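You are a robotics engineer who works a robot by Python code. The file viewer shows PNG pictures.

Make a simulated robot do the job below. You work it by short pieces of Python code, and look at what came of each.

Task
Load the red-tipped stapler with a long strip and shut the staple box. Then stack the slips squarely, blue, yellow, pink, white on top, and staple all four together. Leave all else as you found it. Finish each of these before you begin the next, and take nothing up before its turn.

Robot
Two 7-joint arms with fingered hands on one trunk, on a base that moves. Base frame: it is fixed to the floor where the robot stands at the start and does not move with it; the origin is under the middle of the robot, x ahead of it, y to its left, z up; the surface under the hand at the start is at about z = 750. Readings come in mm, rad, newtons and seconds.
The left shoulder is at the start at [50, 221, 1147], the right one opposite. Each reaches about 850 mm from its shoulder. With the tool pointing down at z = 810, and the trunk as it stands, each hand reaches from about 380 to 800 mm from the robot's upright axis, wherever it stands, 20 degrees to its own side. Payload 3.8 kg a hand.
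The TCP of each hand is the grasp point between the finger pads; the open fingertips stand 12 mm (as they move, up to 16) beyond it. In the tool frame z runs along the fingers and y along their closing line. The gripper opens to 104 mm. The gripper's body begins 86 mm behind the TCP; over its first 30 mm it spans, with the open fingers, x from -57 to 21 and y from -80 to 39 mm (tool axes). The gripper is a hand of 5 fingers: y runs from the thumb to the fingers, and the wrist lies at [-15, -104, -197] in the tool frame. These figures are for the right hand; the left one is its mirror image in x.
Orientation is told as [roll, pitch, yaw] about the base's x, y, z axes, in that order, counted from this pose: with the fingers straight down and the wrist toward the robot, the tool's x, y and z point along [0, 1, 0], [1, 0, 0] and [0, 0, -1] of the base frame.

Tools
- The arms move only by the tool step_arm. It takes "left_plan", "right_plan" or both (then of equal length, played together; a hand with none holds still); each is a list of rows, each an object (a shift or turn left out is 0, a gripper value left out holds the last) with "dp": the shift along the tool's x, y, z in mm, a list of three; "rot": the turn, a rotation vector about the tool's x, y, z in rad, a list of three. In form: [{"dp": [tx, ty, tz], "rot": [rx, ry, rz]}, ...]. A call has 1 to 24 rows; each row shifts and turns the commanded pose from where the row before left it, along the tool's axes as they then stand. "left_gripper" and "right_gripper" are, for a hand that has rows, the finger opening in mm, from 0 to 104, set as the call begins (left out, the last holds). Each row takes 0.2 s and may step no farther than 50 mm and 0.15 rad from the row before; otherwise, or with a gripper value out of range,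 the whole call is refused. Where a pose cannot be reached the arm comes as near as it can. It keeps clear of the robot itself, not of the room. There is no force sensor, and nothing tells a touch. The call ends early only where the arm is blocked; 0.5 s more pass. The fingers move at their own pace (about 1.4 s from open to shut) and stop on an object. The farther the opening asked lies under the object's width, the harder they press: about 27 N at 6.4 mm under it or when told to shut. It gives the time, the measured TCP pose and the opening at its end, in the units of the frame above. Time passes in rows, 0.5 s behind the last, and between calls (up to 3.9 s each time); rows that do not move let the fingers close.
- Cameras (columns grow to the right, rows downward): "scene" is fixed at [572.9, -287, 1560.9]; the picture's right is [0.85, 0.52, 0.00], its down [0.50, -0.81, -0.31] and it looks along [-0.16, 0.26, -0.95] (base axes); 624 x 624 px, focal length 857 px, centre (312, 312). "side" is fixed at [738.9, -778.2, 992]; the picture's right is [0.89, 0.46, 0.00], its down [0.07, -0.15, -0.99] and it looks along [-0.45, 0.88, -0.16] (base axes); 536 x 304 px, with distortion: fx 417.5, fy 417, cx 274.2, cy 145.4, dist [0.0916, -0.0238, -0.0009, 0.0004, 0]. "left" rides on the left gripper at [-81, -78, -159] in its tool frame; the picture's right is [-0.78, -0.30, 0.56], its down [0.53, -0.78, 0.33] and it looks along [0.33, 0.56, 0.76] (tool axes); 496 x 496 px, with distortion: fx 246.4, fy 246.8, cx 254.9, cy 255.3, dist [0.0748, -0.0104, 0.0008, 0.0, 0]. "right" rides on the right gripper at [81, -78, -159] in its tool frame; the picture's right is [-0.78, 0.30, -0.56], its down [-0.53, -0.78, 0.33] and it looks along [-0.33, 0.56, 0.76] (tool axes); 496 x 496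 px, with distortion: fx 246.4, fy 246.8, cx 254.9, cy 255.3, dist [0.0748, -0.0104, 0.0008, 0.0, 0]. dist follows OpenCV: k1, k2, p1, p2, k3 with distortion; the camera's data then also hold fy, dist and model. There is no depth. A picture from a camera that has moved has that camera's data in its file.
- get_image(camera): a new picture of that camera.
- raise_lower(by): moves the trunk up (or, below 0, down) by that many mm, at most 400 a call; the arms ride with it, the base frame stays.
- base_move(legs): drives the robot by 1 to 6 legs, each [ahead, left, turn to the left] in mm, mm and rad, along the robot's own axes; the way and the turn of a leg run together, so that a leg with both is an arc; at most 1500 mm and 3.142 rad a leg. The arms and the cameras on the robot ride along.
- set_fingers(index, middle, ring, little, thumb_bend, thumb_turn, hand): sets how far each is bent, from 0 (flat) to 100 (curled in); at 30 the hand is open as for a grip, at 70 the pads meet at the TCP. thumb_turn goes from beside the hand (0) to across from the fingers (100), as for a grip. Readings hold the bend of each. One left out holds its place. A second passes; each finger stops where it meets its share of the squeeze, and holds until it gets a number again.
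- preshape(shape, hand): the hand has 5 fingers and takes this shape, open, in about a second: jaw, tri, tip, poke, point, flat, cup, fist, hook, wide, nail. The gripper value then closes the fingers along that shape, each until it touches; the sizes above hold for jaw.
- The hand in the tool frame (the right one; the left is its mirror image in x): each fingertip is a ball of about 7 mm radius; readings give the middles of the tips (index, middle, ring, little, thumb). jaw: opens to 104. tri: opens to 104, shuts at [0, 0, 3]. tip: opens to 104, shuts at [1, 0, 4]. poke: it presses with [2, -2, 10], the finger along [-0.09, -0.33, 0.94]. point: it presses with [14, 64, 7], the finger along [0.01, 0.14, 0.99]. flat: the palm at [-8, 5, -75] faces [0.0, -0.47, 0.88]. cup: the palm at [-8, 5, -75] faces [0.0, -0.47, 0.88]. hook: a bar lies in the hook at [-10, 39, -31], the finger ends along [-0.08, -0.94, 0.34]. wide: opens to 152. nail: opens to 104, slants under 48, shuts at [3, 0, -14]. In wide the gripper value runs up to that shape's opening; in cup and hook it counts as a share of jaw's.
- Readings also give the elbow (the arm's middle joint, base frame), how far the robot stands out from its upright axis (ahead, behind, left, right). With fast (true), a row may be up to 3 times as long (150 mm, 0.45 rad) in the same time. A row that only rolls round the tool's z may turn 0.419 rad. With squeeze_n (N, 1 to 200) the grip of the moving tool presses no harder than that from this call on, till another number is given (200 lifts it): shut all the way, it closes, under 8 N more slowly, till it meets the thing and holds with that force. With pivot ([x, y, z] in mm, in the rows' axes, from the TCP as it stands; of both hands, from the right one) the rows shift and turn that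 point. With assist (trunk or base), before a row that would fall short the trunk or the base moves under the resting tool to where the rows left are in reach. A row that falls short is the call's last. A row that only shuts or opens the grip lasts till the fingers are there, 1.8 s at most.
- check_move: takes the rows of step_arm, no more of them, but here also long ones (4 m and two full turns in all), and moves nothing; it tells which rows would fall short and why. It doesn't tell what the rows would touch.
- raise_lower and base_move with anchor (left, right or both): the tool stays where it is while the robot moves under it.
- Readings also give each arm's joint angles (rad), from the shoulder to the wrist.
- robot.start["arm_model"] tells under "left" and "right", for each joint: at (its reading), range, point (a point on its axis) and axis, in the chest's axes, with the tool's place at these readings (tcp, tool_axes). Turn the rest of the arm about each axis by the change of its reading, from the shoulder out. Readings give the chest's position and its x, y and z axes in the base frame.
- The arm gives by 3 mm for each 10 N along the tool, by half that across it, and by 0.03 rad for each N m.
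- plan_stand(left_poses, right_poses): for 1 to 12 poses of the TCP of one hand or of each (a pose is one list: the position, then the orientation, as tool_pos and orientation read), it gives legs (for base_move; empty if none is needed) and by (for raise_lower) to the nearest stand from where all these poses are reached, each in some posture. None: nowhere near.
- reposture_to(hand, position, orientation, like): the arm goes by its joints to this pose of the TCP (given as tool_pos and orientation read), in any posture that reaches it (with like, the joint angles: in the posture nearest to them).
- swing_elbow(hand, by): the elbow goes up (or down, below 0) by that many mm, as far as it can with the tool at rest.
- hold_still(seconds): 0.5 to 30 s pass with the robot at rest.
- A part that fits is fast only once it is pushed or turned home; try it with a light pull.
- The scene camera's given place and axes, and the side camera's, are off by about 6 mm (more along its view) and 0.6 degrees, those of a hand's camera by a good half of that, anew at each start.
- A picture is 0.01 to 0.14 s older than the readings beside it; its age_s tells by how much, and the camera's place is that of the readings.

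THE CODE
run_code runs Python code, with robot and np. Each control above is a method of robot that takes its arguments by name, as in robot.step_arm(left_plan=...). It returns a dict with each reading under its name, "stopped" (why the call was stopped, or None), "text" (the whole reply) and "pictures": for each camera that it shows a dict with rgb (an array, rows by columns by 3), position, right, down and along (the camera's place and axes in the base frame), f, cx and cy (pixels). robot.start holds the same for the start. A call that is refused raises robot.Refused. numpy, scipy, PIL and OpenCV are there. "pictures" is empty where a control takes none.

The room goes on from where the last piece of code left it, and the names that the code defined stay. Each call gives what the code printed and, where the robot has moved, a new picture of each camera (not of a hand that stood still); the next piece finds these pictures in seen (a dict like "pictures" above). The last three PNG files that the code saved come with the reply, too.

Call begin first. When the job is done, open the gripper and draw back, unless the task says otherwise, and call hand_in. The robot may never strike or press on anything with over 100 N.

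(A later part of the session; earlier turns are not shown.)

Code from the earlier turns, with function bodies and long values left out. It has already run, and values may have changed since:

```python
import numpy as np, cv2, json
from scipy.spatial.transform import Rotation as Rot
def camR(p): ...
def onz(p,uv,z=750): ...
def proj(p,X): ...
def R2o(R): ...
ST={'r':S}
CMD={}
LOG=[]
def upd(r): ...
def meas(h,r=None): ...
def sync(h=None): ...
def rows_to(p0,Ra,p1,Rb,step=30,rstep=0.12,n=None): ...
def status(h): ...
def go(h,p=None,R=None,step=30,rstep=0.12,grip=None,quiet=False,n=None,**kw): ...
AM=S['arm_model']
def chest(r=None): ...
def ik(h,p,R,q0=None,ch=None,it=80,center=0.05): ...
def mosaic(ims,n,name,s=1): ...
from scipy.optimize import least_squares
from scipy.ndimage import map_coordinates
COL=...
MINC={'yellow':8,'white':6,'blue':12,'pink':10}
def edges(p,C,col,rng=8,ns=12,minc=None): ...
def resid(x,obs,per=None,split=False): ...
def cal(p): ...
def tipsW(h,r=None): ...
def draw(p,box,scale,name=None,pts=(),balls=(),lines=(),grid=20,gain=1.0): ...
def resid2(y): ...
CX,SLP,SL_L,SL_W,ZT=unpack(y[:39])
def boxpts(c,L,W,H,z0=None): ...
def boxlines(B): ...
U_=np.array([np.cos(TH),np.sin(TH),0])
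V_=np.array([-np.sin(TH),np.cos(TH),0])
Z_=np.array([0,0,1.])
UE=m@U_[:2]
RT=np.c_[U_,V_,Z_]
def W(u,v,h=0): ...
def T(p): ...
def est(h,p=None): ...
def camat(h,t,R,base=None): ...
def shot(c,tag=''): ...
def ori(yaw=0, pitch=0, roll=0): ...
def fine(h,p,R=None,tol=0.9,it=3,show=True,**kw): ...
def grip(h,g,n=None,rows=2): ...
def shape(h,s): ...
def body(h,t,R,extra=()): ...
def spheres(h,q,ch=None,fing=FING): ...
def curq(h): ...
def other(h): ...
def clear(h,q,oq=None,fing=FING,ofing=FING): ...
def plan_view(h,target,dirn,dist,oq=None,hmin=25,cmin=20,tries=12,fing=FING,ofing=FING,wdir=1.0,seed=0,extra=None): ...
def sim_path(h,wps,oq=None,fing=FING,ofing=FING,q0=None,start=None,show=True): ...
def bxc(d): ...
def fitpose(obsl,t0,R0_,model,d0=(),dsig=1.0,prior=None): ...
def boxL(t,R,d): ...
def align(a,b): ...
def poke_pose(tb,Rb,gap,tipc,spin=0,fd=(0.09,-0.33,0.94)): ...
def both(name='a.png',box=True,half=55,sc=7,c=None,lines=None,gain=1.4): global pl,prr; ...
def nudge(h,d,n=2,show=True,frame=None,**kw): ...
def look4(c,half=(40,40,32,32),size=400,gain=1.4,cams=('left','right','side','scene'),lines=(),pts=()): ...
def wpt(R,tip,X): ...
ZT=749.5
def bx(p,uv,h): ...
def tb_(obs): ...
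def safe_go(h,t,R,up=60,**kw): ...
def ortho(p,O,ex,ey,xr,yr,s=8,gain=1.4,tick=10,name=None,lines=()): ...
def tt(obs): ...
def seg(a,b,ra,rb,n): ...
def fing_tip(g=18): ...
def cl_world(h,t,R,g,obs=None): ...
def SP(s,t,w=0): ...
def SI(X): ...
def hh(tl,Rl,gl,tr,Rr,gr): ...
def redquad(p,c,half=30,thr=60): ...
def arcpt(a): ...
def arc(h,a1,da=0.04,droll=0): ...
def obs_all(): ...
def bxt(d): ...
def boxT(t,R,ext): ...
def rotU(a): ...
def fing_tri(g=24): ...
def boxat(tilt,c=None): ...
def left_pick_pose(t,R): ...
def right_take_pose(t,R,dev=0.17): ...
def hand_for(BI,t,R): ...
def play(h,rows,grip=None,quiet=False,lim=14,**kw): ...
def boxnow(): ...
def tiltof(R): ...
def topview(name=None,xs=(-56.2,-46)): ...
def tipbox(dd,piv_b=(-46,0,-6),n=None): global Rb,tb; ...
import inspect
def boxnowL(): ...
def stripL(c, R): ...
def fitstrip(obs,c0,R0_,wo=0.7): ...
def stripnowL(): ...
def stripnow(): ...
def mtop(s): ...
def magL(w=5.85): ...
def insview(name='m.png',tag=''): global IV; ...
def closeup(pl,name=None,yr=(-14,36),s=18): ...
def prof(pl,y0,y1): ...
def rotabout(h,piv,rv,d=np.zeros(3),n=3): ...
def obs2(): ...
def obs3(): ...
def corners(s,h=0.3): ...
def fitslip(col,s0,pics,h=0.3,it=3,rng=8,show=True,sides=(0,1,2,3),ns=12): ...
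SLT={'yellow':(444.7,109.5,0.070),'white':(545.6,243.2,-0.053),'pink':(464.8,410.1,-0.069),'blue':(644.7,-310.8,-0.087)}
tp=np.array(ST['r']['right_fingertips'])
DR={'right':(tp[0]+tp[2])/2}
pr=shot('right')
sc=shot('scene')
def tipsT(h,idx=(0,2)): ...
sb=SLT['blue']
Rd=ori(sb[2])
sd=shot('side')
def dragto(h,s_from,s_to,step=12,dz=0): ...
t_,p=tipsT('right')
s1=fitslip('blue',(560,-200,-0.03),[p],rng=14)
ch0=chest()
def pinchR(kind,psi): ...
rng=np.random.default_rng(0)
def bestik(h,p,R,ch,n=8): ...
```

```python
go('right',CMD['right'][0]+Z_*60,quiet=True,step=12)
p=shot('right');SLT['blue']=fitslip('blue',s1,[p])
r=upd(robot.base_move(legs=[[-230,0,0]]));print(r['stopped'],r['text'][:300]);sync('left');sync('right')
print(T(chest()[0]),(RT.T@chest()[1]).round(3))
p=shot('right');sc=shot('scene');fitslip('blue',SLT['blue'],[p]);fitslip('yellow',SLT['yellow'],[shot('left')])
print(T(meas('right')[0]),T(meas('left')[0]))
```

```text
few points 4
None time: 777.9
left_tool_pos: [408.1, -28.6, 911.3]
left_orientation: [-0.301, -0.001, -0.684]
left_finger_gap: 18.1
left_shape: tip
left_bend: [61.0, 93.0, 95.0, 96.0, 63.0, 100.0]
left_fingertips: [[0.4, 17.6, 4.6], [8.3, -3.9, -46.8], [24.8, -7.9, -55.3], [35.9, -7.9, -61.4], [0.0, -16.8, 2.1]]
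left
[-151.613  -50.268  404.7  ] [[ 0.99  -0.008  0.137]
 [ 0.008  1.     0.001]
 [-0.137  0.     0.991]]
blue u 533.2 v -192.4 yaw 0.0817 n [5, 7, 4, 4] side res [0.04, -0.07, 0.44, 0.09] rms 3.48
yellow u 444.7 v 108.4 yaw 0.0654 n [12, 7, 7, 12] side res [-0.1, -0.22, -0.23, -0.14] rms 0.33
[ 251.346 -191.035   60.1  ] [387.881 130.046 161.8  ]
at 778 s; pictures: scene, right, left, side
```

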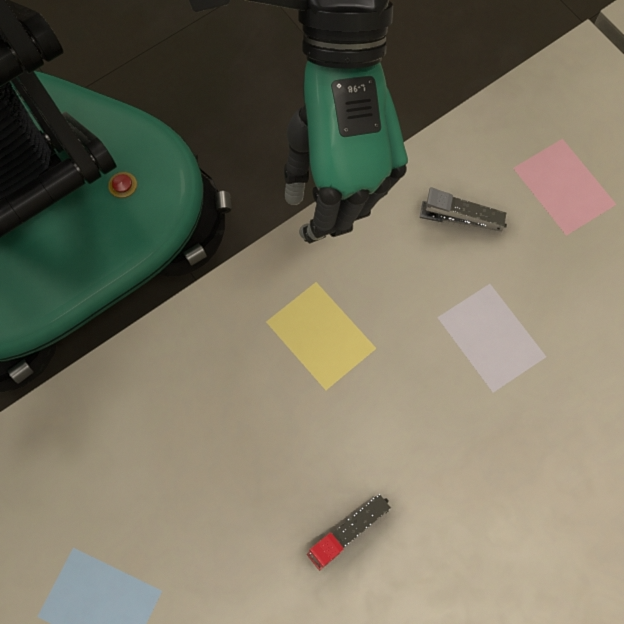

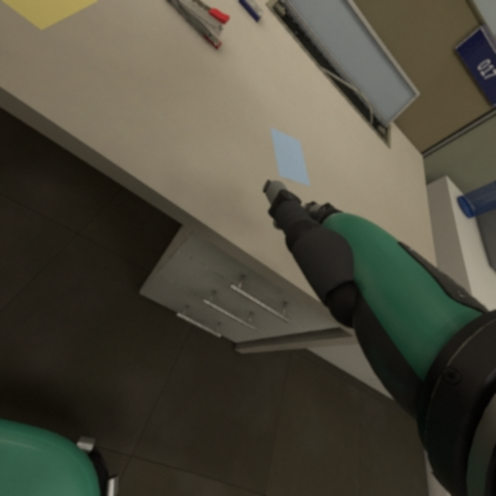

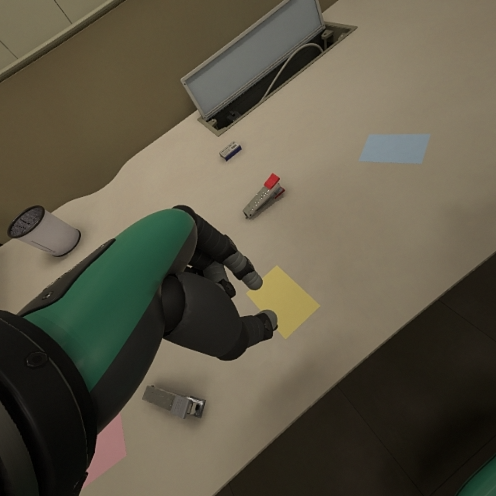

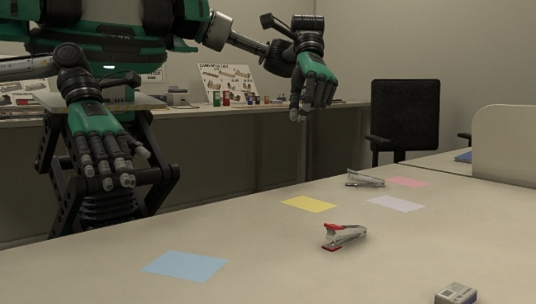

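```python
rs=[p for p in LOG[-8:] if p['cam']=='right'];print([(p['id'],p['cam']) for p in LOG[-8:]])
ims=[draw(p,(170,110,400,340),2.6,gain=1.2) for p in rs[-3:]]
mosaic(ims,3,'m.png')
sd=shot('side');pl=shot('left')
cs_=[T(onz(sc,uv,ZT)) for uv in[(75,548),(161,594),(39,617)]];print(np.round(cs_,1))
e=cs_[1]-cs_[0];a=np.arctan2(e[1],e[0]);c=(cs_[1]+cs_[2])/2
SLT['blue']=fitslip('blue',(c[0],c[1],a),[sc,pl])
```

```text
[(830, 'right'), (831, 'right'), (832, 'side'), (833, 'right'), (834, 'right'), (835, 'right'), (836, 'scene'), (837, 'left')]
[[ 475.6 -190.9    0. ]
 [ 555.2 -149.6    0. ]
 [ 507.3 -247.5    0. ]]
blue u 529.3 v -198.1 yaw 0.5148 n [12, 16, 24, 24] side res [-0.02, -0.17, -0.07, -0.07] rms 0.20
at 778 s; pictures: m.png
```

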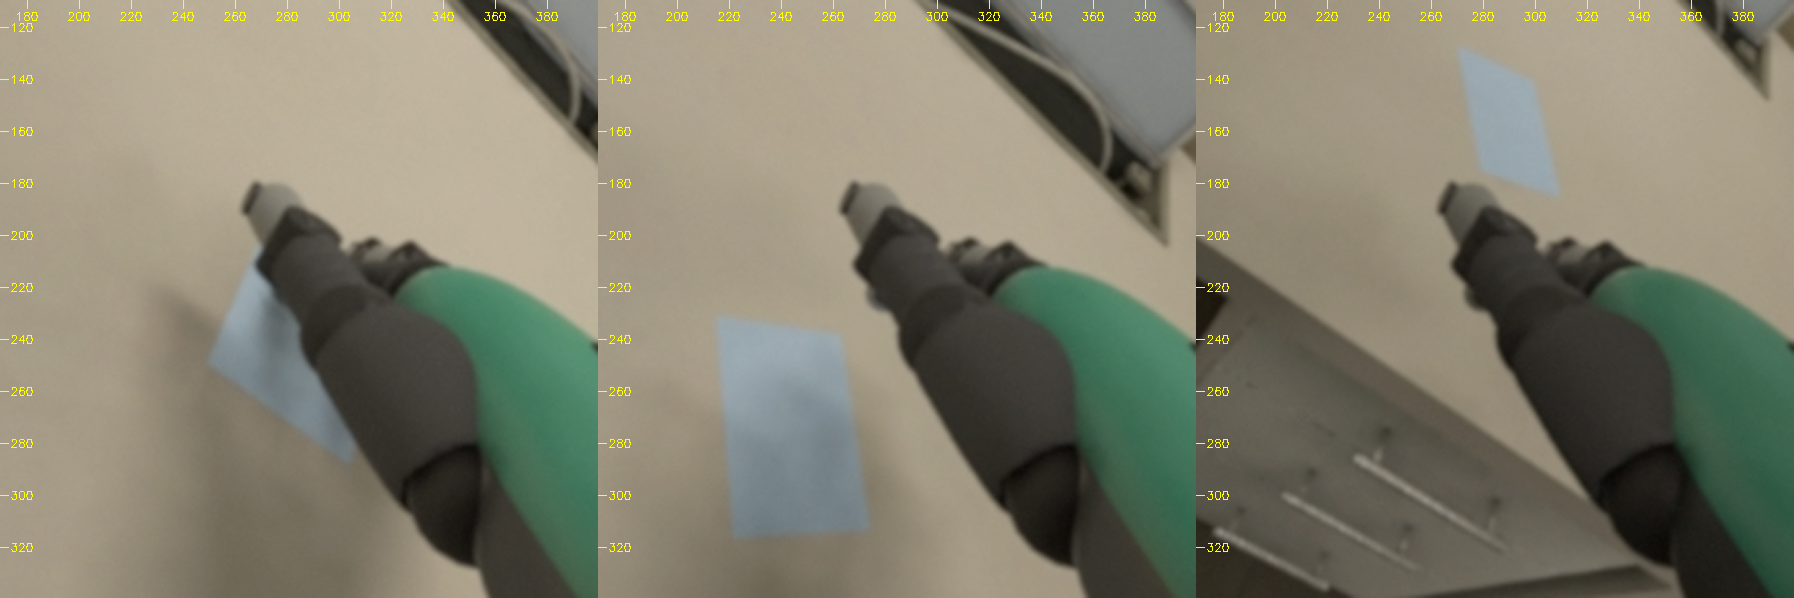

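```python
def press(h,s,yaw=None,off=(0,0),hc=5.2,show=True):
    R=ori(s[2] if yaw is None else yaw);c=W(s[0],s[1],0)+RT@np.array([off[0],off[1],0])
    if np.linalg.norm((CMD[h][0]-wpt(R,DR[h],c))[:2])>15: go(h,wpt(R,DR[h],c+Z_*45),R,quiet=True,step=25)
    fine(h,wpt(R,DR[h],c+Z_*12),R,step=10,show=False)
    t_,p=tipsT(h);hh_=t_[:,2].mean()
    go(h,CMD[h][0]-Z_*(hh_-hc+0.7),quiet=True,n=5)
    t_,p=tipsT(h)
    if show: print('pressed',t_.tolist(),p['tips'][[0,2]].tolist())
    return p
def release(h,back,up=5.0):
    go(h,CMD[h][0]+back,quiet=True,n=3)
    t_,p=tipsT(h);print('eased',t_.tolist(),p['tips'][[0,2]].tolist())
    go(h,CMD[h][0]+Z_*up,quiet=True,n=int(up*3))
    go(h,CMD[h][0]+Z_*10,quiet=True,n=3)
    return p
press('right',SLT['blue'],yaw=0.45)
dragto('right',SLT['blue'],(470,-90,0.0))
t_,p=tipsT('right');print(t_.tolist(),p['tips'][[0,2]].tolist())
s1=fitslip('blue',(470,-90,0),[p,shot('left'),shot('scene')],rng=12)
d=W(470,-90,0)-W(*SLT['blue'][:2],0);d/=np.linalg.norm(d)
release('right',-d*2.5)
s2=fitslip('blue',s1,[shot('right'),shot('left'),shot('scene')],rng=12)
```

```text
pressed [[522.0, -179.6, 7.5], [539.1, -212.8, 7.8]] [[8.7, 77.0, -7.1], [-28.6, 78.0, -7.4]]
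[[471.8, -72.1, 7.2], [469.8, -109.2, 9.2]] [[8.6, 77.4, -5.4], [-28.6, 78.0, -7.4]]
blue u 469.1 v -91.0 yaw -0.0407 n [8, 20, 28, 19] side res [-0.01, -0.05, -0.01, -0.12] rms 0.27
eased [[472.9, -74.3, 7.8], [471.5, -110.5, 8.1]] [[7.6, 77.0, -7.1], [-28.6, 78.0, -7.4]]
blue u 470.8 v -92.1 yaw -0.0511 n [9, 21, 33, 19] side res [0.01, 0.29, -0.09, 0.77] rms 0.37
at 792 s; pictures: scene, right, side
```

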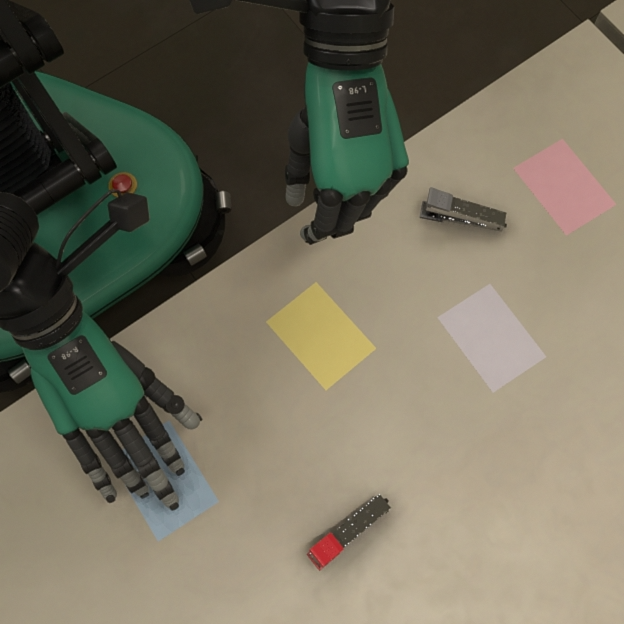

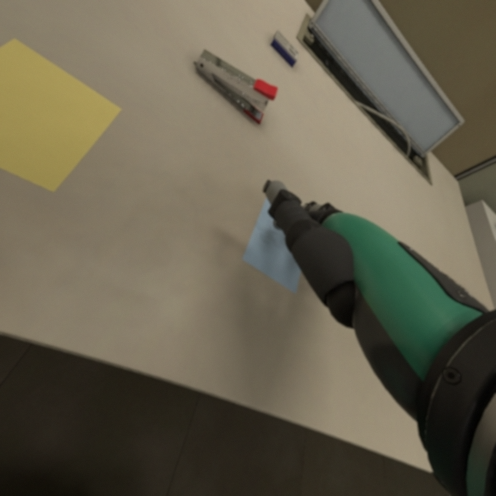

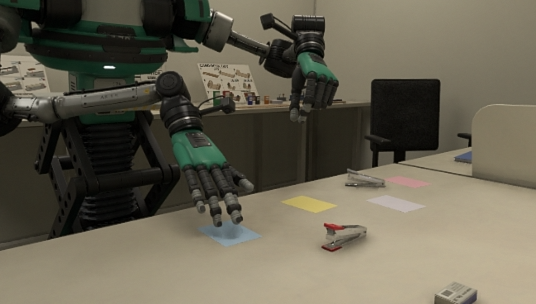

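```python
sd0=shot('side')
go('right',CMD['right'][0]+Z_*35,quiet=True,step=5)
s3=fitslip('blue',s2,[shot('scene')],rng=12);fitslip('blue',s2,[shot('right')],rng=12);fitslip('blue',s2,[shot('left')],rng=12)
sd=shot('side')
mosaic([draw(p,(185,195,275,255),8,gain=1.3) for p in(sd0,sd)],2,'m.png')
```

```text
blue u 471.2 v -92.3 yaw -0.0492 n [7, 12, 12, 3] side res [-0.11, -0.05, -0.06, -0.19] rms 0.10
blue u 471.0 v -92.2 yaw -0.0482 n [9, 5, 12, 12] side res [-0.02, 0.05, -0.03, 0.01] rms 0.08
blue u 471.1 v -92.2 yaw -0.0505 n [4, 5, 12, 12] side res [-0.18, -0.17, -0.07, -0.07] rms 0.17
at 794 s; pictures: scene, right, side, m.png
```

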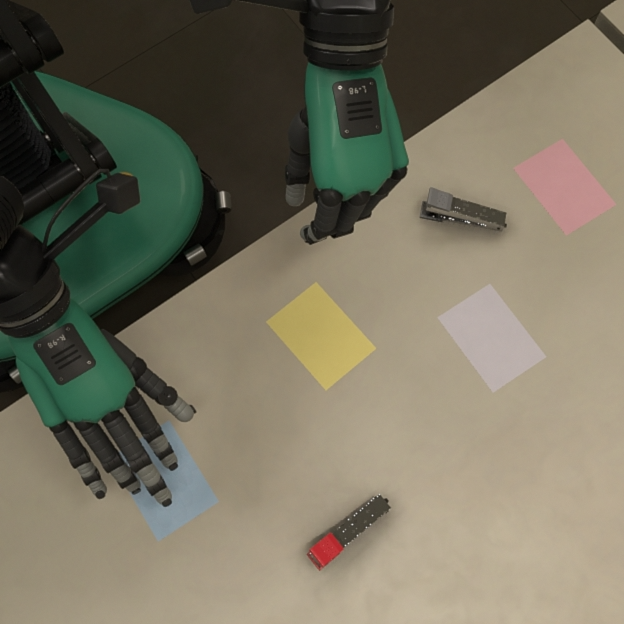

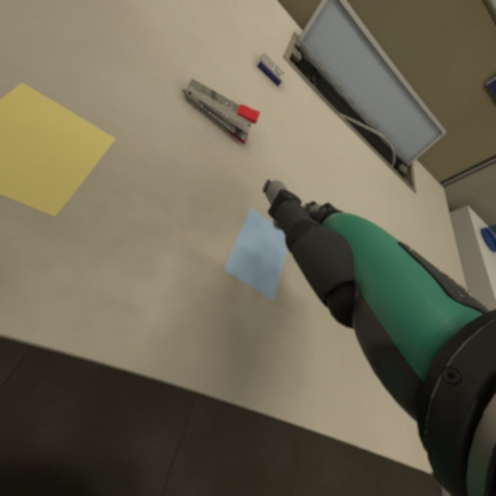

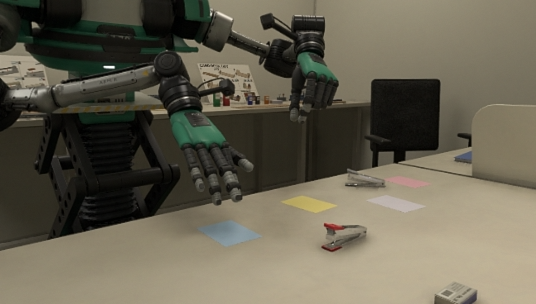

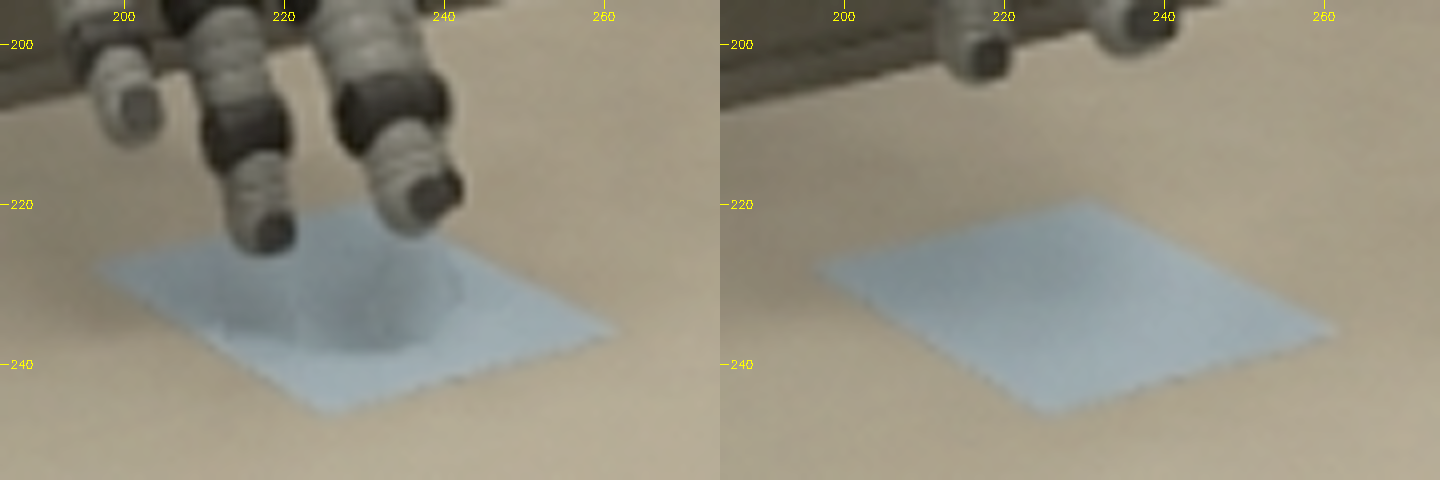

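```python
sc=shot('scene');g=sc['rgb'].astype(float).mean(2);res=[]
for v in np.r_[np.arange(-40,140,12),np.arange(260,460,15)]:
    us=np.arange(315,335,0.1);U=proj(sc,np.array([W(u,v,0) for u in us]));f=map_coordinates(g,[U[:,1],U[:,0]],order=1)
    lo,hi=f[:20].mean(),f[-20:].mean()
    if hi-lo>60: res.append((v,us[-1]-np.sum((f-lo)/(hi-lo))*0.1))
res=np.array(res);cf=np.polyfit(res[:,0],res[:,1],1);print(cf,res.round(1).tolist())
SITE=np.array([cf[1]-24+SL_L/2,0,0.]);print(SITE)
press('right',s3,off=(16,0))
dragto('right',s3,(SITE[0]+40,0,0.01))
s1=fitslip('blue',(SITE[0]+40,0,0),[shot('right'),shot('left'),shot('scene')],rng=12)
dragto('right',s1,SITE-[1.5,0,0],step=6)
s1=fitslip('blue',SITE,[shot('right'),shot('left'),shot('scene')],rng=12)
t_,p=tipsT('right');print(t_.tolist())
```

```text
[  0.001 324.973] [[-40.0, 325.0], [-28.0, 324.9], [-16.0, 325.0], [-4.0, 325.0], [8.0, 324.9], [20.0, 324.9], [32.0, 324.8], [44.0, 324.8], [56.0, 324.6], [68.0, 324.8], [80.0, 325.0], [92.0, 325.1], [104.0, 325.0], [116.0, 325.1], [128.0, 325.1], [305.0, 330.0], [320.0, 325.3], [335.0, 325.2], [350.0, 325.3], [365.0, 325.3], [380.0, 325.1], [395.0, 325.1], [410.0, 325.1], [425.0, 324.9], [440.0, 325.1], [455.0, 325.0]]
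[346.697   0.      0.   ]
pressed [[489.1, -73.3, 6.8], [487.0, -110.7, 7.3]] [[8.9, 78.3, -6.9], [-28.6, 78.0, -7.4]]
blue u 388.4 v -1.7 yaw -0.0191 n [9, 17, 22, 13] side res [-0.22, -0.13, -0.07, 0.04] rms 0.44
blue u 346.6 v 3.1 yaw -0.0089 n [9, 17, 20, 0] side res [-0.17, 0.06, -0.05, None] rms 0.30
[[362.9, 21.3, 7.3], [362.8, -16.5, 7.2]]
at 803 s; pictures: scene, right, side
```

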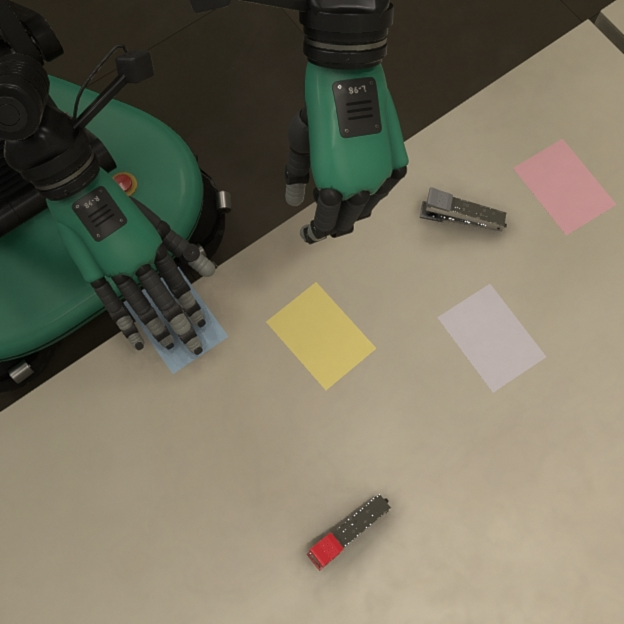

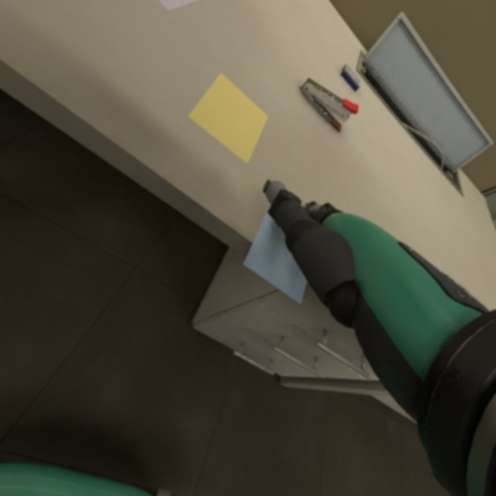

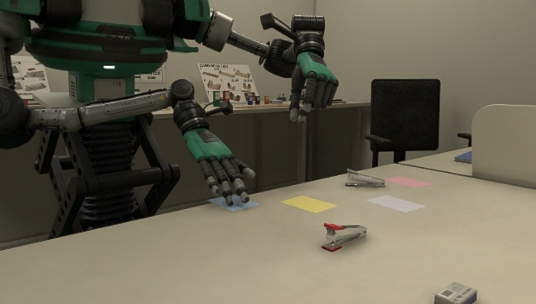

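```python
release('right',U_*2.2)
go('right',CMD['right'][0]+Z_*35,quiet=True,step=8)
go('right',wpt(ori(),DR['right'],W(420,-170,70)),ori(),quiet=True,step=25)
def edges2(p,C,col,rng=8,ns=12):
    out=edges(p,C,col,rng=rng,ns=ns)
    # overhanging parts: bright slip against the dark floor
    g=p['rgb'].astype(float).mean(2);H,Wd=g.shape;cuv=proj(p,C.mean(0))
    for k in range(4):
        A,B=C[k],C[(k+1)%4]
        for t in np.linspace(0.06,0.94,ns+4):
            X=A+(B-A)*t
            if X@U_>UE-3: continue
            c=(X-p['position'])@camR(p)
            if c[2]<50 or np.hypot(c[0],c[1])/c[2]>1.4: continue
            u,u2=proj(p,[X,X+(B-A)*0.01]);d=(u2-u)/np.linalg.norm(u2-u);n=np.array([-d[1],d[0]])
            if n@(u-cuv)<0:n=-n
            s=np.arange(-rng-4,rng+4.01,0.25);Q=u+s[:,None]*n
            if Q.min()<2 or Q[:,0].max()>Wd-3 or Q[:,1].max()>H-3: continue
            f=np.mean([map_coordinates(g,[(Q+d*o)[:,1],(Q+d*o)[:,0]],order=1) for o in(-1,0,1)],0)
            gg=f[:-12]-f[12:];i=int(np.argmax(gg))+6
            if i-14<0 or i+15>len(f): continue
            w=f[i-14:i+15];fi,fo=w[:4].mean(),w[-4:].mean()
            if fi-fo<40 or w[:6].std()>8 or w[-6:].std()>8 or fi<95: continue
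            out.append((k,u+(s[i-14]+np.trapz((w-fo)/(fi-fo),s[i-14:i+15]))*n))
    return out
src=inspect.getsource(fitslip).replace('edges(p','edges2(p');exec(src)
sc=shot('scene');SLT['blue']=fitslip('blue',s1,[sc],rng=8)
def slipview(p,s,half=(62,48),sc_=8,lines=True,gain=1.2):
    C=np.array([T(c)[:2] for c in corners(s)]);L=[[(-(y-s[1]),x-s[0]) for x,y in np.r_[C,C[:1]]]] if lines else ()
    return ortho(p,W(s[0],s[1],0.3),-V_,U_,(-half[1],half[1]),(-half[0],half[0]),s=sc_,gain=gain,tick=20,lines=L)
sd=shot('side');uv=proj(sd,W(SITE[0],0,0))
mosaic([slipview(sc,SLT['blue'],sc_=6),draw(sd,(uv[0]-40,uv[1]-25,uv[0]+40,uv[1]+25),9,gain=1.3)],2,'m.png')
```

```text
eased [[361.1, 22.2, 9.0], [362.6, -13.6, 7.6]] [[7.8, 77.1, -8.7], [-28.1, 77.5, -7.4]]
blue u 344.7 v 2.2 yaw 0.0381 n [13, 12, 13, 16] side res [-0.01, -0.41, 0.04, -0.26] rms 0.26
at 811 s; pictures: scene, right, side, m.png
```

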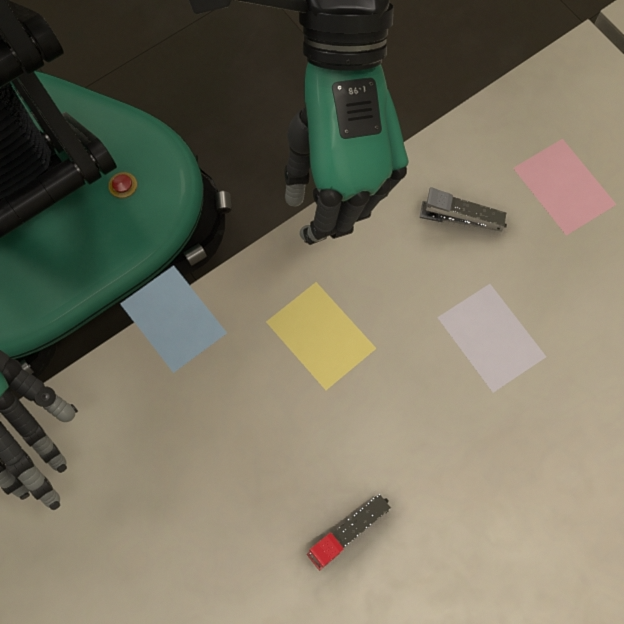

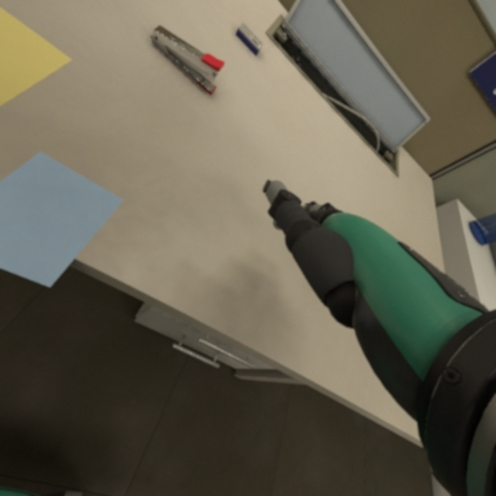

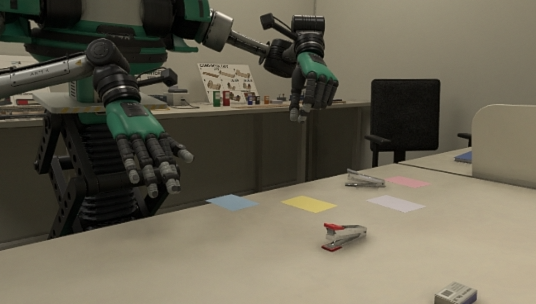

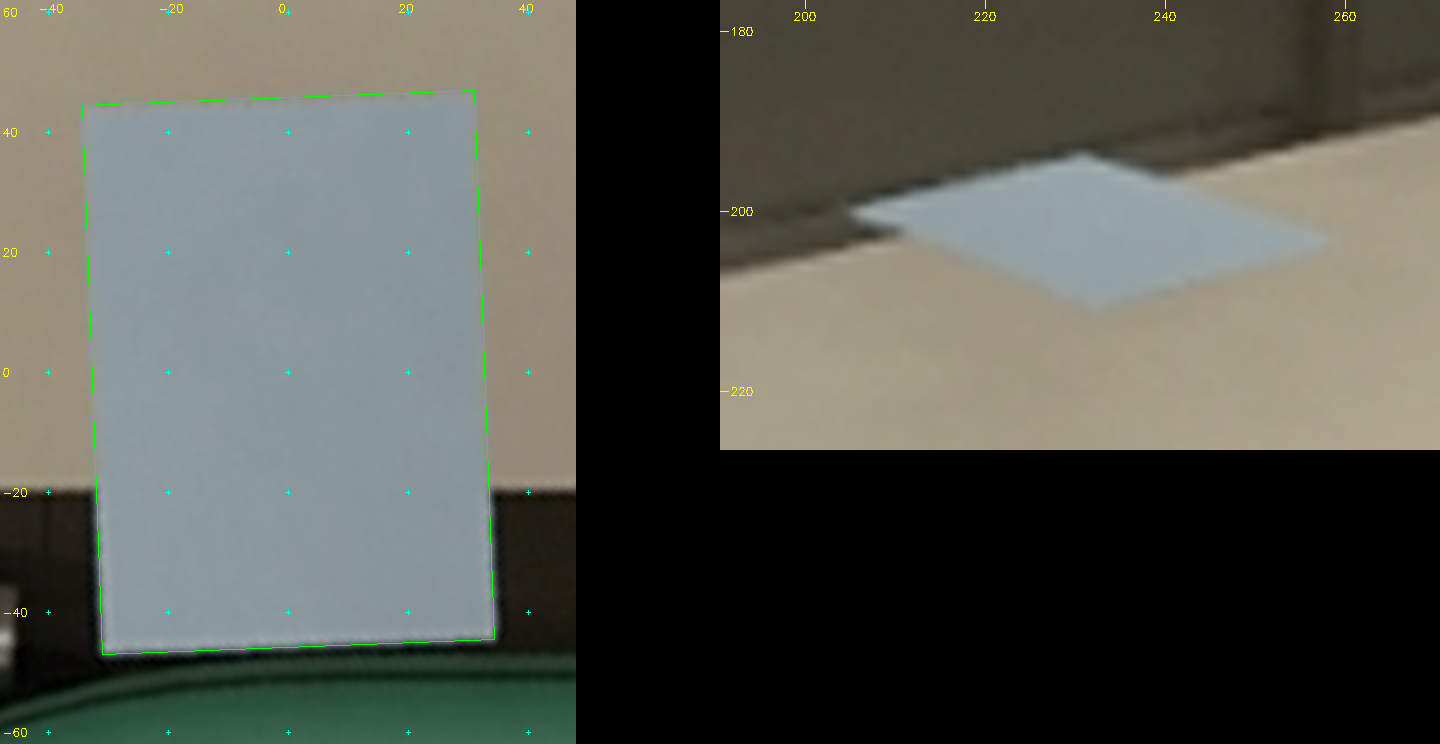

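```python
BLUE0=SLT['blue'].copy()
go('left',W(300,230,200),ori(-0.3,0,-0.5),quiet=True,step=30)
RB=pinchR('B',-0.0)
pT=W(250,260,110)
mg,qB=bestik('left',pT,RB,chest());print(mg,qB.round(2))
q2,e,er,mg2=ik('left',pT,RB,np.array([0.43,0.8,-1.17,2.02,-0.37,-1.11,-1.7]));print(q2.round(2),mg2)
print(R2o(RB))
r=upd(robot.reposture_to(hand='left',position=pT.tolist(),orientation=[float(x) for x in R2o(RB)],like=q2.tolist()));sync('left');print(r['stopped']);status('left')
print((RT.T@CMD['left'][1]).round(2))
```

```text
0.029999999999999805 [-0.41 -0.27  0.35  2.48  0.39 -1.05  2.64]
[ 0.17  1.68 -0.89  2.48 -0.28 -0.86 -1.32] 0.029999999999999805
solution.py:74: UserWarning: Gimbal lock detected. Setting third angle to zero since it is not possible to uniquely determine all angles.
[-2.748  1.571  0.   ]
None
left t 816.7 pos [330.1 144.7 859.1] ori [ 2.189  1.569 -1.343] err [0. 0. 0.] [0. 0. 0.] gap 18.1 q [ 0.21  1.68 -0.93  2.49 -0.29 -0.86 -1.31] stop None
[[ 0.  0.  1.]
 [-1. -0.  0.]
 [ 0. -1.  0.]]
at 817 s; pictures: scene, left, side
```

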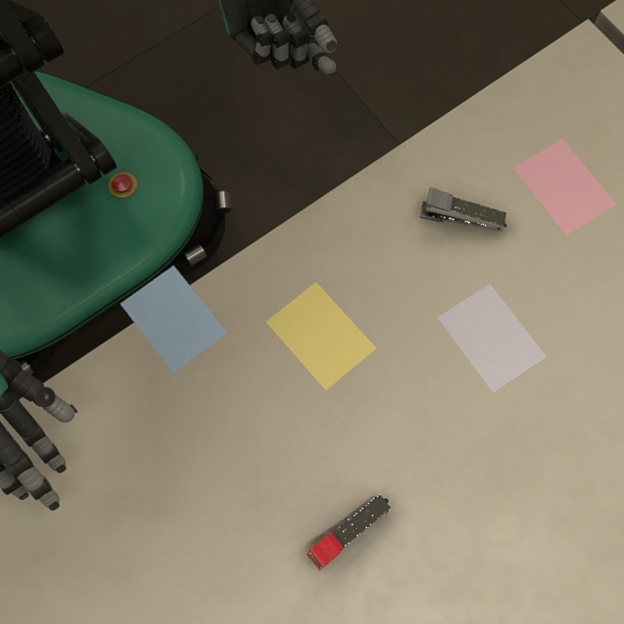

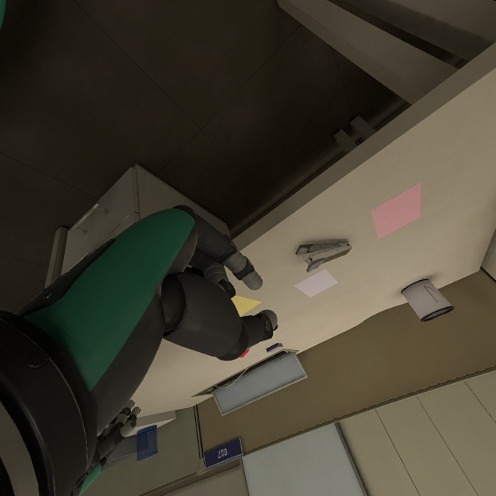

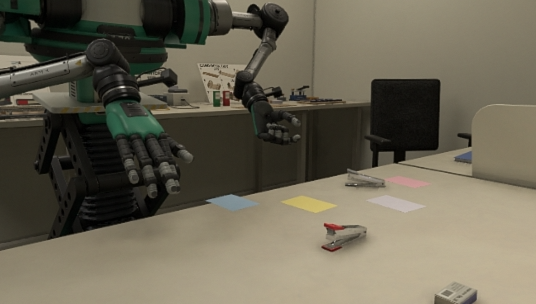

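```python
CMD['left']=(CMD['left'][0],RB)
go('left',W(260,230,40),RB,quiet=True,step=20)
ims=[]
for s_ in('tri','jaw','tip'):
    shape('left',s_);print(s_)
    grip('left',14,200,rows=5)
    grip('left',0,6,rows=10)
    p=shot('left');ims.append(draw(p,(200,240,300,350),5,gain=1.5))
    sc=shot('scene');uv=proj(sc,p['est'][0]);ims.append(draw(sc,(uv[0]-50,max(0,uv[1]-55),uv[0]+50,uv[1]+55),5,gain=1.5))
    grip('left',20,200,rows=2)
mosaic([ims[i] for i in(0,2,4,1,3,5)],3,'m.png')
```

```text
tri
left gap 14.0 tips [[-7.6, 13.8, 3.6], [8.9, 14.0, 4.2], [24.8, -7.9, -55.3], [37.1, -7.9, -61.7], [-0.1, -15.0, 2.7]] bend [65.0, 65.0, 95.0, 96.0, 65.0, 100.0]
left gap 0.3 tips [[-8.2, 2.7, 4.2], [8.5, 3.1, 4.2], [25.1, -3.9, -64.2], [36.4, -5.7, -70.6], [-0.8, -3.9, 3.6]] bend [70.0, 71.0, 100.0, 100.0, 70.0, 100.0]
left gap 19.1 tips [[-8.9, 17.1, 5.0], [9.5, 16.4, 4.0], [25.0, -6.7, -56.3], [36.9, -8.4, -62.3], [0.8, -18.4, 3.8]] bend [62.0, 62.0, 95.0, 96.0, 63.0, 100.0]
jaw
left gap 14.5 tips [[-6.4, 13.4, 4.6], [10.8, 13.7, 4.0], [27.5, 14.8, 1.7], [42.7, 16.6, -11.4], [-0.1, -15.1, 3.5]] bend [65.0, 64.0, 64.0, 64.0, 64.0, 100.0]
left gap 0.0 tips [[-5.8, 5.2, 4.3], [11.2, 1.9, 4.2], [27.0, 2.6, 0.9], [43.3, 4.6, -12.4], [-0.4, -3.6, 1.6]] bend [70.0, 71.0, 71.0, 71.0, 70.0, 100.0]
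left gap 19.4 tips [[-6.3, 17.3, 4.6], [11.1, 17.1, 3.6], [26.8, 16.9, 0.1], [42.8, 19.9, -12.2], [0.0, -18.2, 3.0]] bend [62.0, 62.0, 62.0, 62.0, 63.0, 100.0]
tip
left gap 14.8 tips [[-0.8, 14.8, 4.2], [9.8, -4.0, -46.9], [24.8, -7.0, -55.6], [36.0, -8.0, -61.2], [0.1, -15.2, 3.0]] bend [64.0, 93.0, 95.0, 96.0, 65.0, 100.0]
left gap 0.0 tips [[-2.1, 5.4, 3.4], [9.2, -2.4, -58.2], [25.3, -4.2, -64.2], [36.5, -5.8, -70.5], [-0.1, -5.2, 3.6]] bend [69.0, 100.0, 100.0, 100.0, 70.0, 100.0]
left gap 19.6 tips [[0.4, 16.7, 4.4], [9.2, -3.9, -46.8], [25.1, -7.3, -55.4], [36.8, -8.3, -62.2], [0.3, -16.7, 3.2]] bend [62.0, 93.0, 95.0, 96.0, 63.0, 100.0]
at 841 s; pictures: scene, left, side, m.png
```

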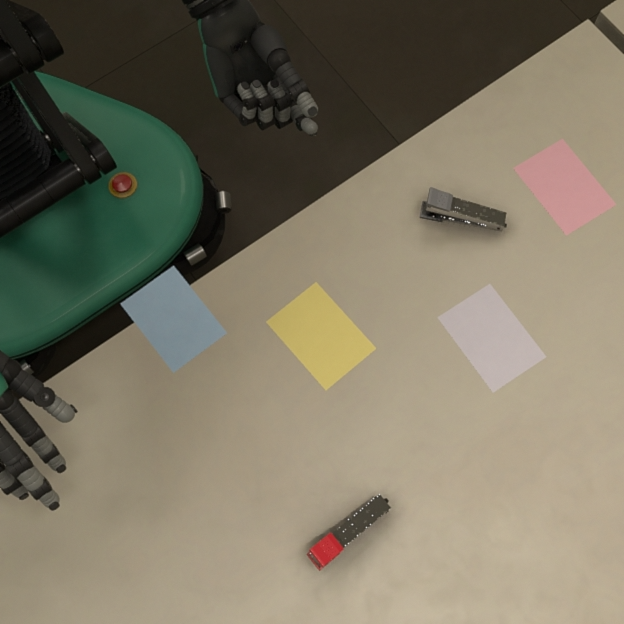

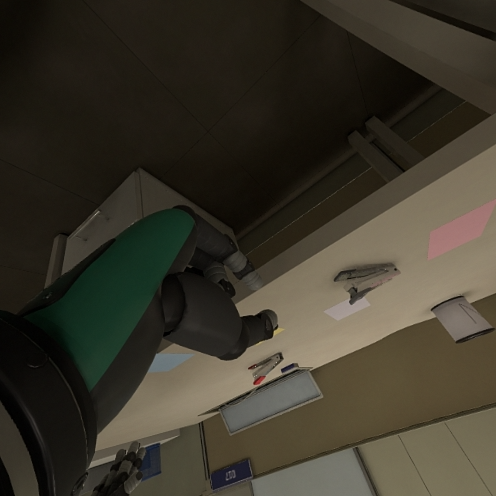

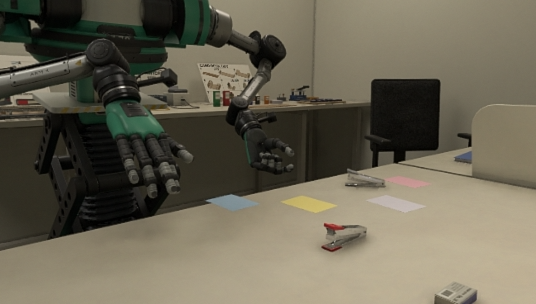

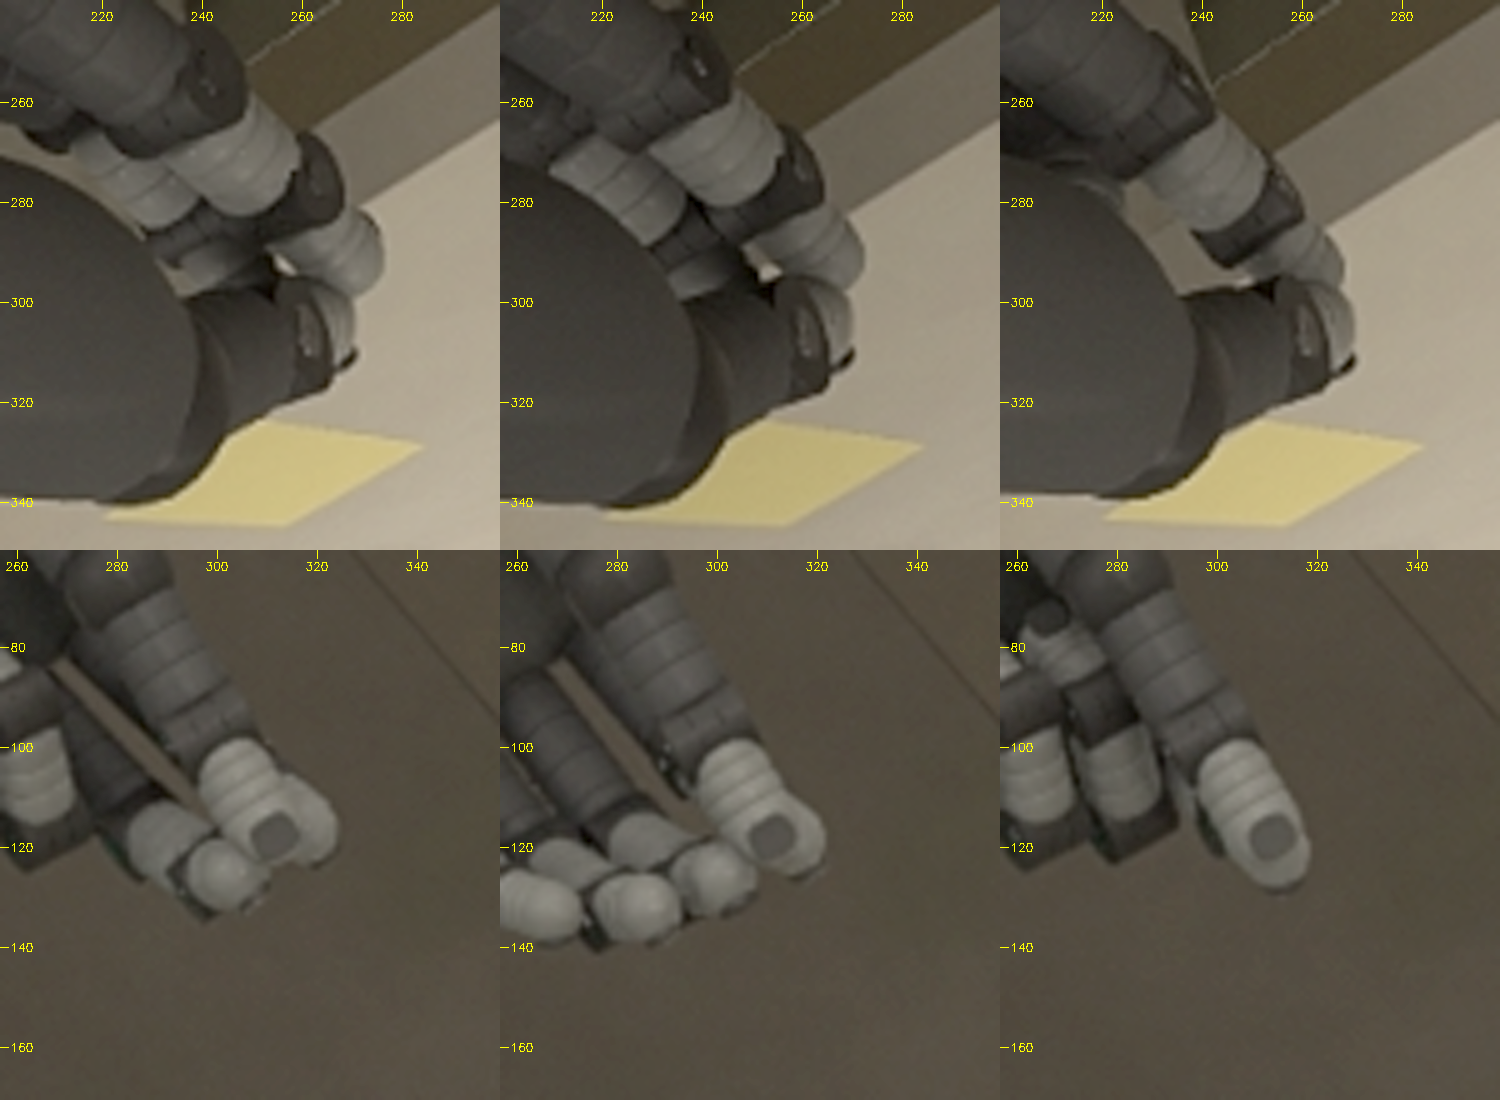

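```python
shape('left','tri');grip('left',24,200,rows=5)
go('left',W(235,290,40),RB,quiet=True,step=20)
sy_=fitslip('yellow',SLT['yellow'],[shot('scene')])
p1=wpt(ori(sy_[2]),DR['right'],W(sy_[0]+16,sy_[1],50))
sim_path('right',[(p1,ori(sy_[2])),(p1-U_*105-Z_*43,ori(0.04))])
press('right',sy_,off=(16,0))
tg=np.array([341.0,100,0.038])
dragto('right',sy_,tg+[25,0,0],step=10)
s1=fitslip('yellow',tg+[25,0,0],[shot('right'),shot('scene')],rng=10)
dragto('right',s1,tg,step=5)
s1=fitslip('yellow',tg,[shot('right'),shot('scene')],rng=10)
go('right',CMD['right'][0]+U_*5,quiet=True,n=3)
s1=fitslip('yellow',s1+[3,0,0],[shot('right'),shot('scene')],rng=10)
release('right',-U_*1.5)
go('right',CMD['right'][0]+Z_*35,quiet=True,step=8)
go('right',wpt(ori(),DR['right'],W(440,-170,70)),ori(),quiet=True,step=25)
sc=shot('scene');SLT['yellow']=fitslip('yellow',s1,[sc]);fitslip('blue',BLUE0,[sc])
```

```text
left gap 23.5 tips [[-9.3, 18.9, 3.8], [9.2, 18.4, 4.0], [25.1, -7.3, -55.4], [36.0, -8.3, -61.7], [-0.3, -20.5, 3.3]] bend [61.0, 61.0, 95.0, 96.0, 61.0, 100.0]
yellow u 445.0 v 109.2 yaw 0.0704 n [12, 12, 12, 12] side res [-0.1, -0.16, -0.1, -0.16] rms 0.14
  leg: ikerr 0.0 0.000 margin 0.24 clear 155 h 31 [ 1.04 -0.16 -1.18  1.13  0.19 -1.34  1.09]
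  leg: ikerr 0.0 0.000 margin 0.28 clear 78 h -12 [ 0.85 -0.06 -1.32  1.44  0.05 -1.5   1.29]
pressed [[460.6, 126.8, 6.9], [462.0, 90.7, 7.1]] [[8.0, 78.6, -7.1], [-28.1, 77.5, -7.4]]
yellow u 366.1 v 100.8 yaw 0.0473 n [8, 10, 19, 13] side res [0.25, 0.55, 0.16, 0.32] rms 0.48
yellow u 338.9 v 98.2 yaw 0.0384 n [11, 10, 19, 14] side res [-0.04, 2.17, -0.05, 0.32] rms 1.10
yellow u 346.1 v 100.3 yaw 0.0354 n [9, 10, 20, 12] side res [0.13, 0.55, -0.08, 0.39] rms 0.46
eased [[361.5, 117.3, 6.5], [361.6, 81.2, 6.9]] [[8.0, 78.6, -7.1], [-28.1, 77.5, -7.4]]
yellow u 343.1 v 100.8 yaw 0.0487 n [13, 12, 12, 16] side res [-0.14, -0.27, -0.04, -0.2] rms 0.23
blue u 344.6 v 2.2 yaw 0.0379 n [13, 12, 13, 16] side res [-0.04, -0.35, 0.01, -0.26] rms 0.25
at 866 s; pictures: scene, right, left, side
```

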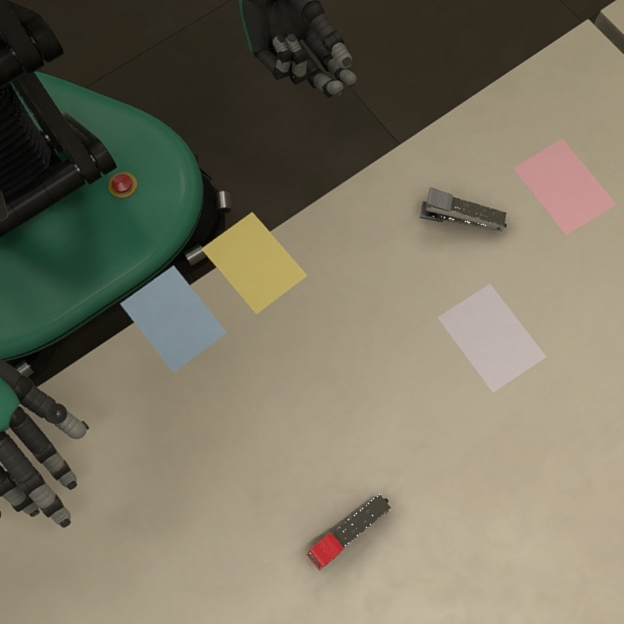

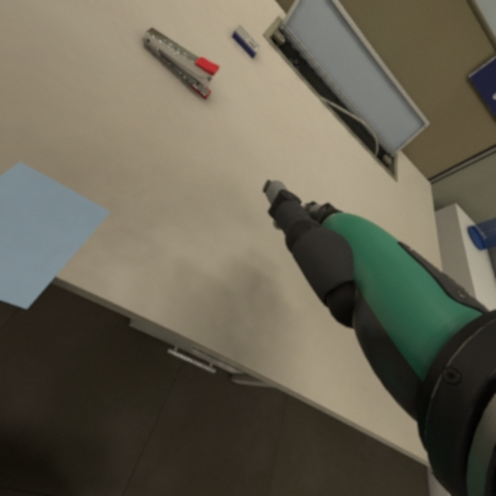

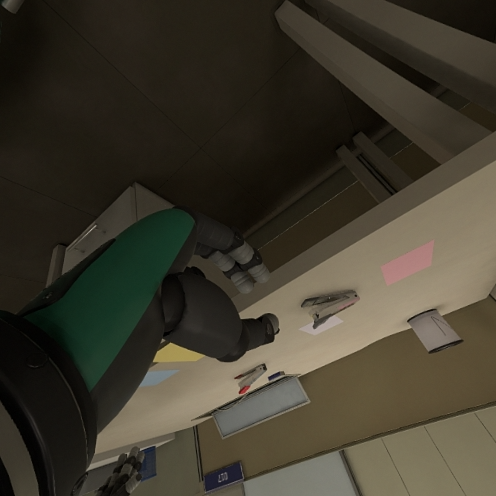

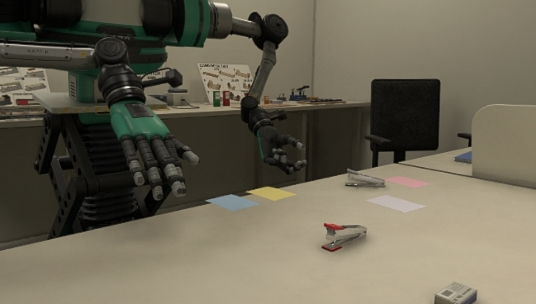

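```python
MT=np.array([0,0,3.9])
def nearmid(s,inset=7,h=0.5): return W(s[0]+(-SL_L/2+inset)*np.cos(s[2]),s[1]+(-SL_L/2+inset)*np.sin(s[2]),h)
sy_=SLT['yellow'];Rp=pinchR('B',sy_[2]);pp=wpt(Rp,MT,nearmid(sy_))
sim_path('left',[(pp-U_*45,Rp),(pp,Rp)])
go('left',pp-U_*45+Z_*5,Rp,quiet=True,step=20)
fine('left',pp-U_*25,Rp,step=10)
fine('left',pp,Rp,step=6,tol=0.8)
t_,p=tipsT('left',(0,1,4));print(t_.tolist())
ims,P_=look4(nearmid(sy_,15),half=(60,60,40,55),size=520,cams=('left','right','side','scene'));mosaic([ims[i] for i in(0,2,3)],3,'m.png')
```

```text
leg: ikerr 0.0 0.000 margin 0.22 clear 221 h -51 [ 0.22  0.79 -1.1   2.12 -0.53 -1.19 -1.68]
  leg: ikerr 0.0 0.000 margin 0.43 clear 192 h -51 [ 0.31  0.75 -1.08  2.03 -0.43 -1.14 -1.73]
left at [275.502  96.769  -0.484] err [-0.004 -1.923 -0.984] 0.005 k 3 gap 23.5 q [ 0.23  0.76 -1.05  2.09 -0.48 -1.15 -1.73]
left at [300.832  98.28    0.621] err [ 0.325 -0.413  0.121] 0.004 k 0 gap 23.5 q [ 0.28  0.74 -1.04  2.03 -0.43 -1.13 -1.76]
[[304.3, 107.8, -18.3], [305.3, 89.3, -17.8], [304.1, 98.7, 21.1]]
at 873 s; pictures: scene, left, side, m.png
```

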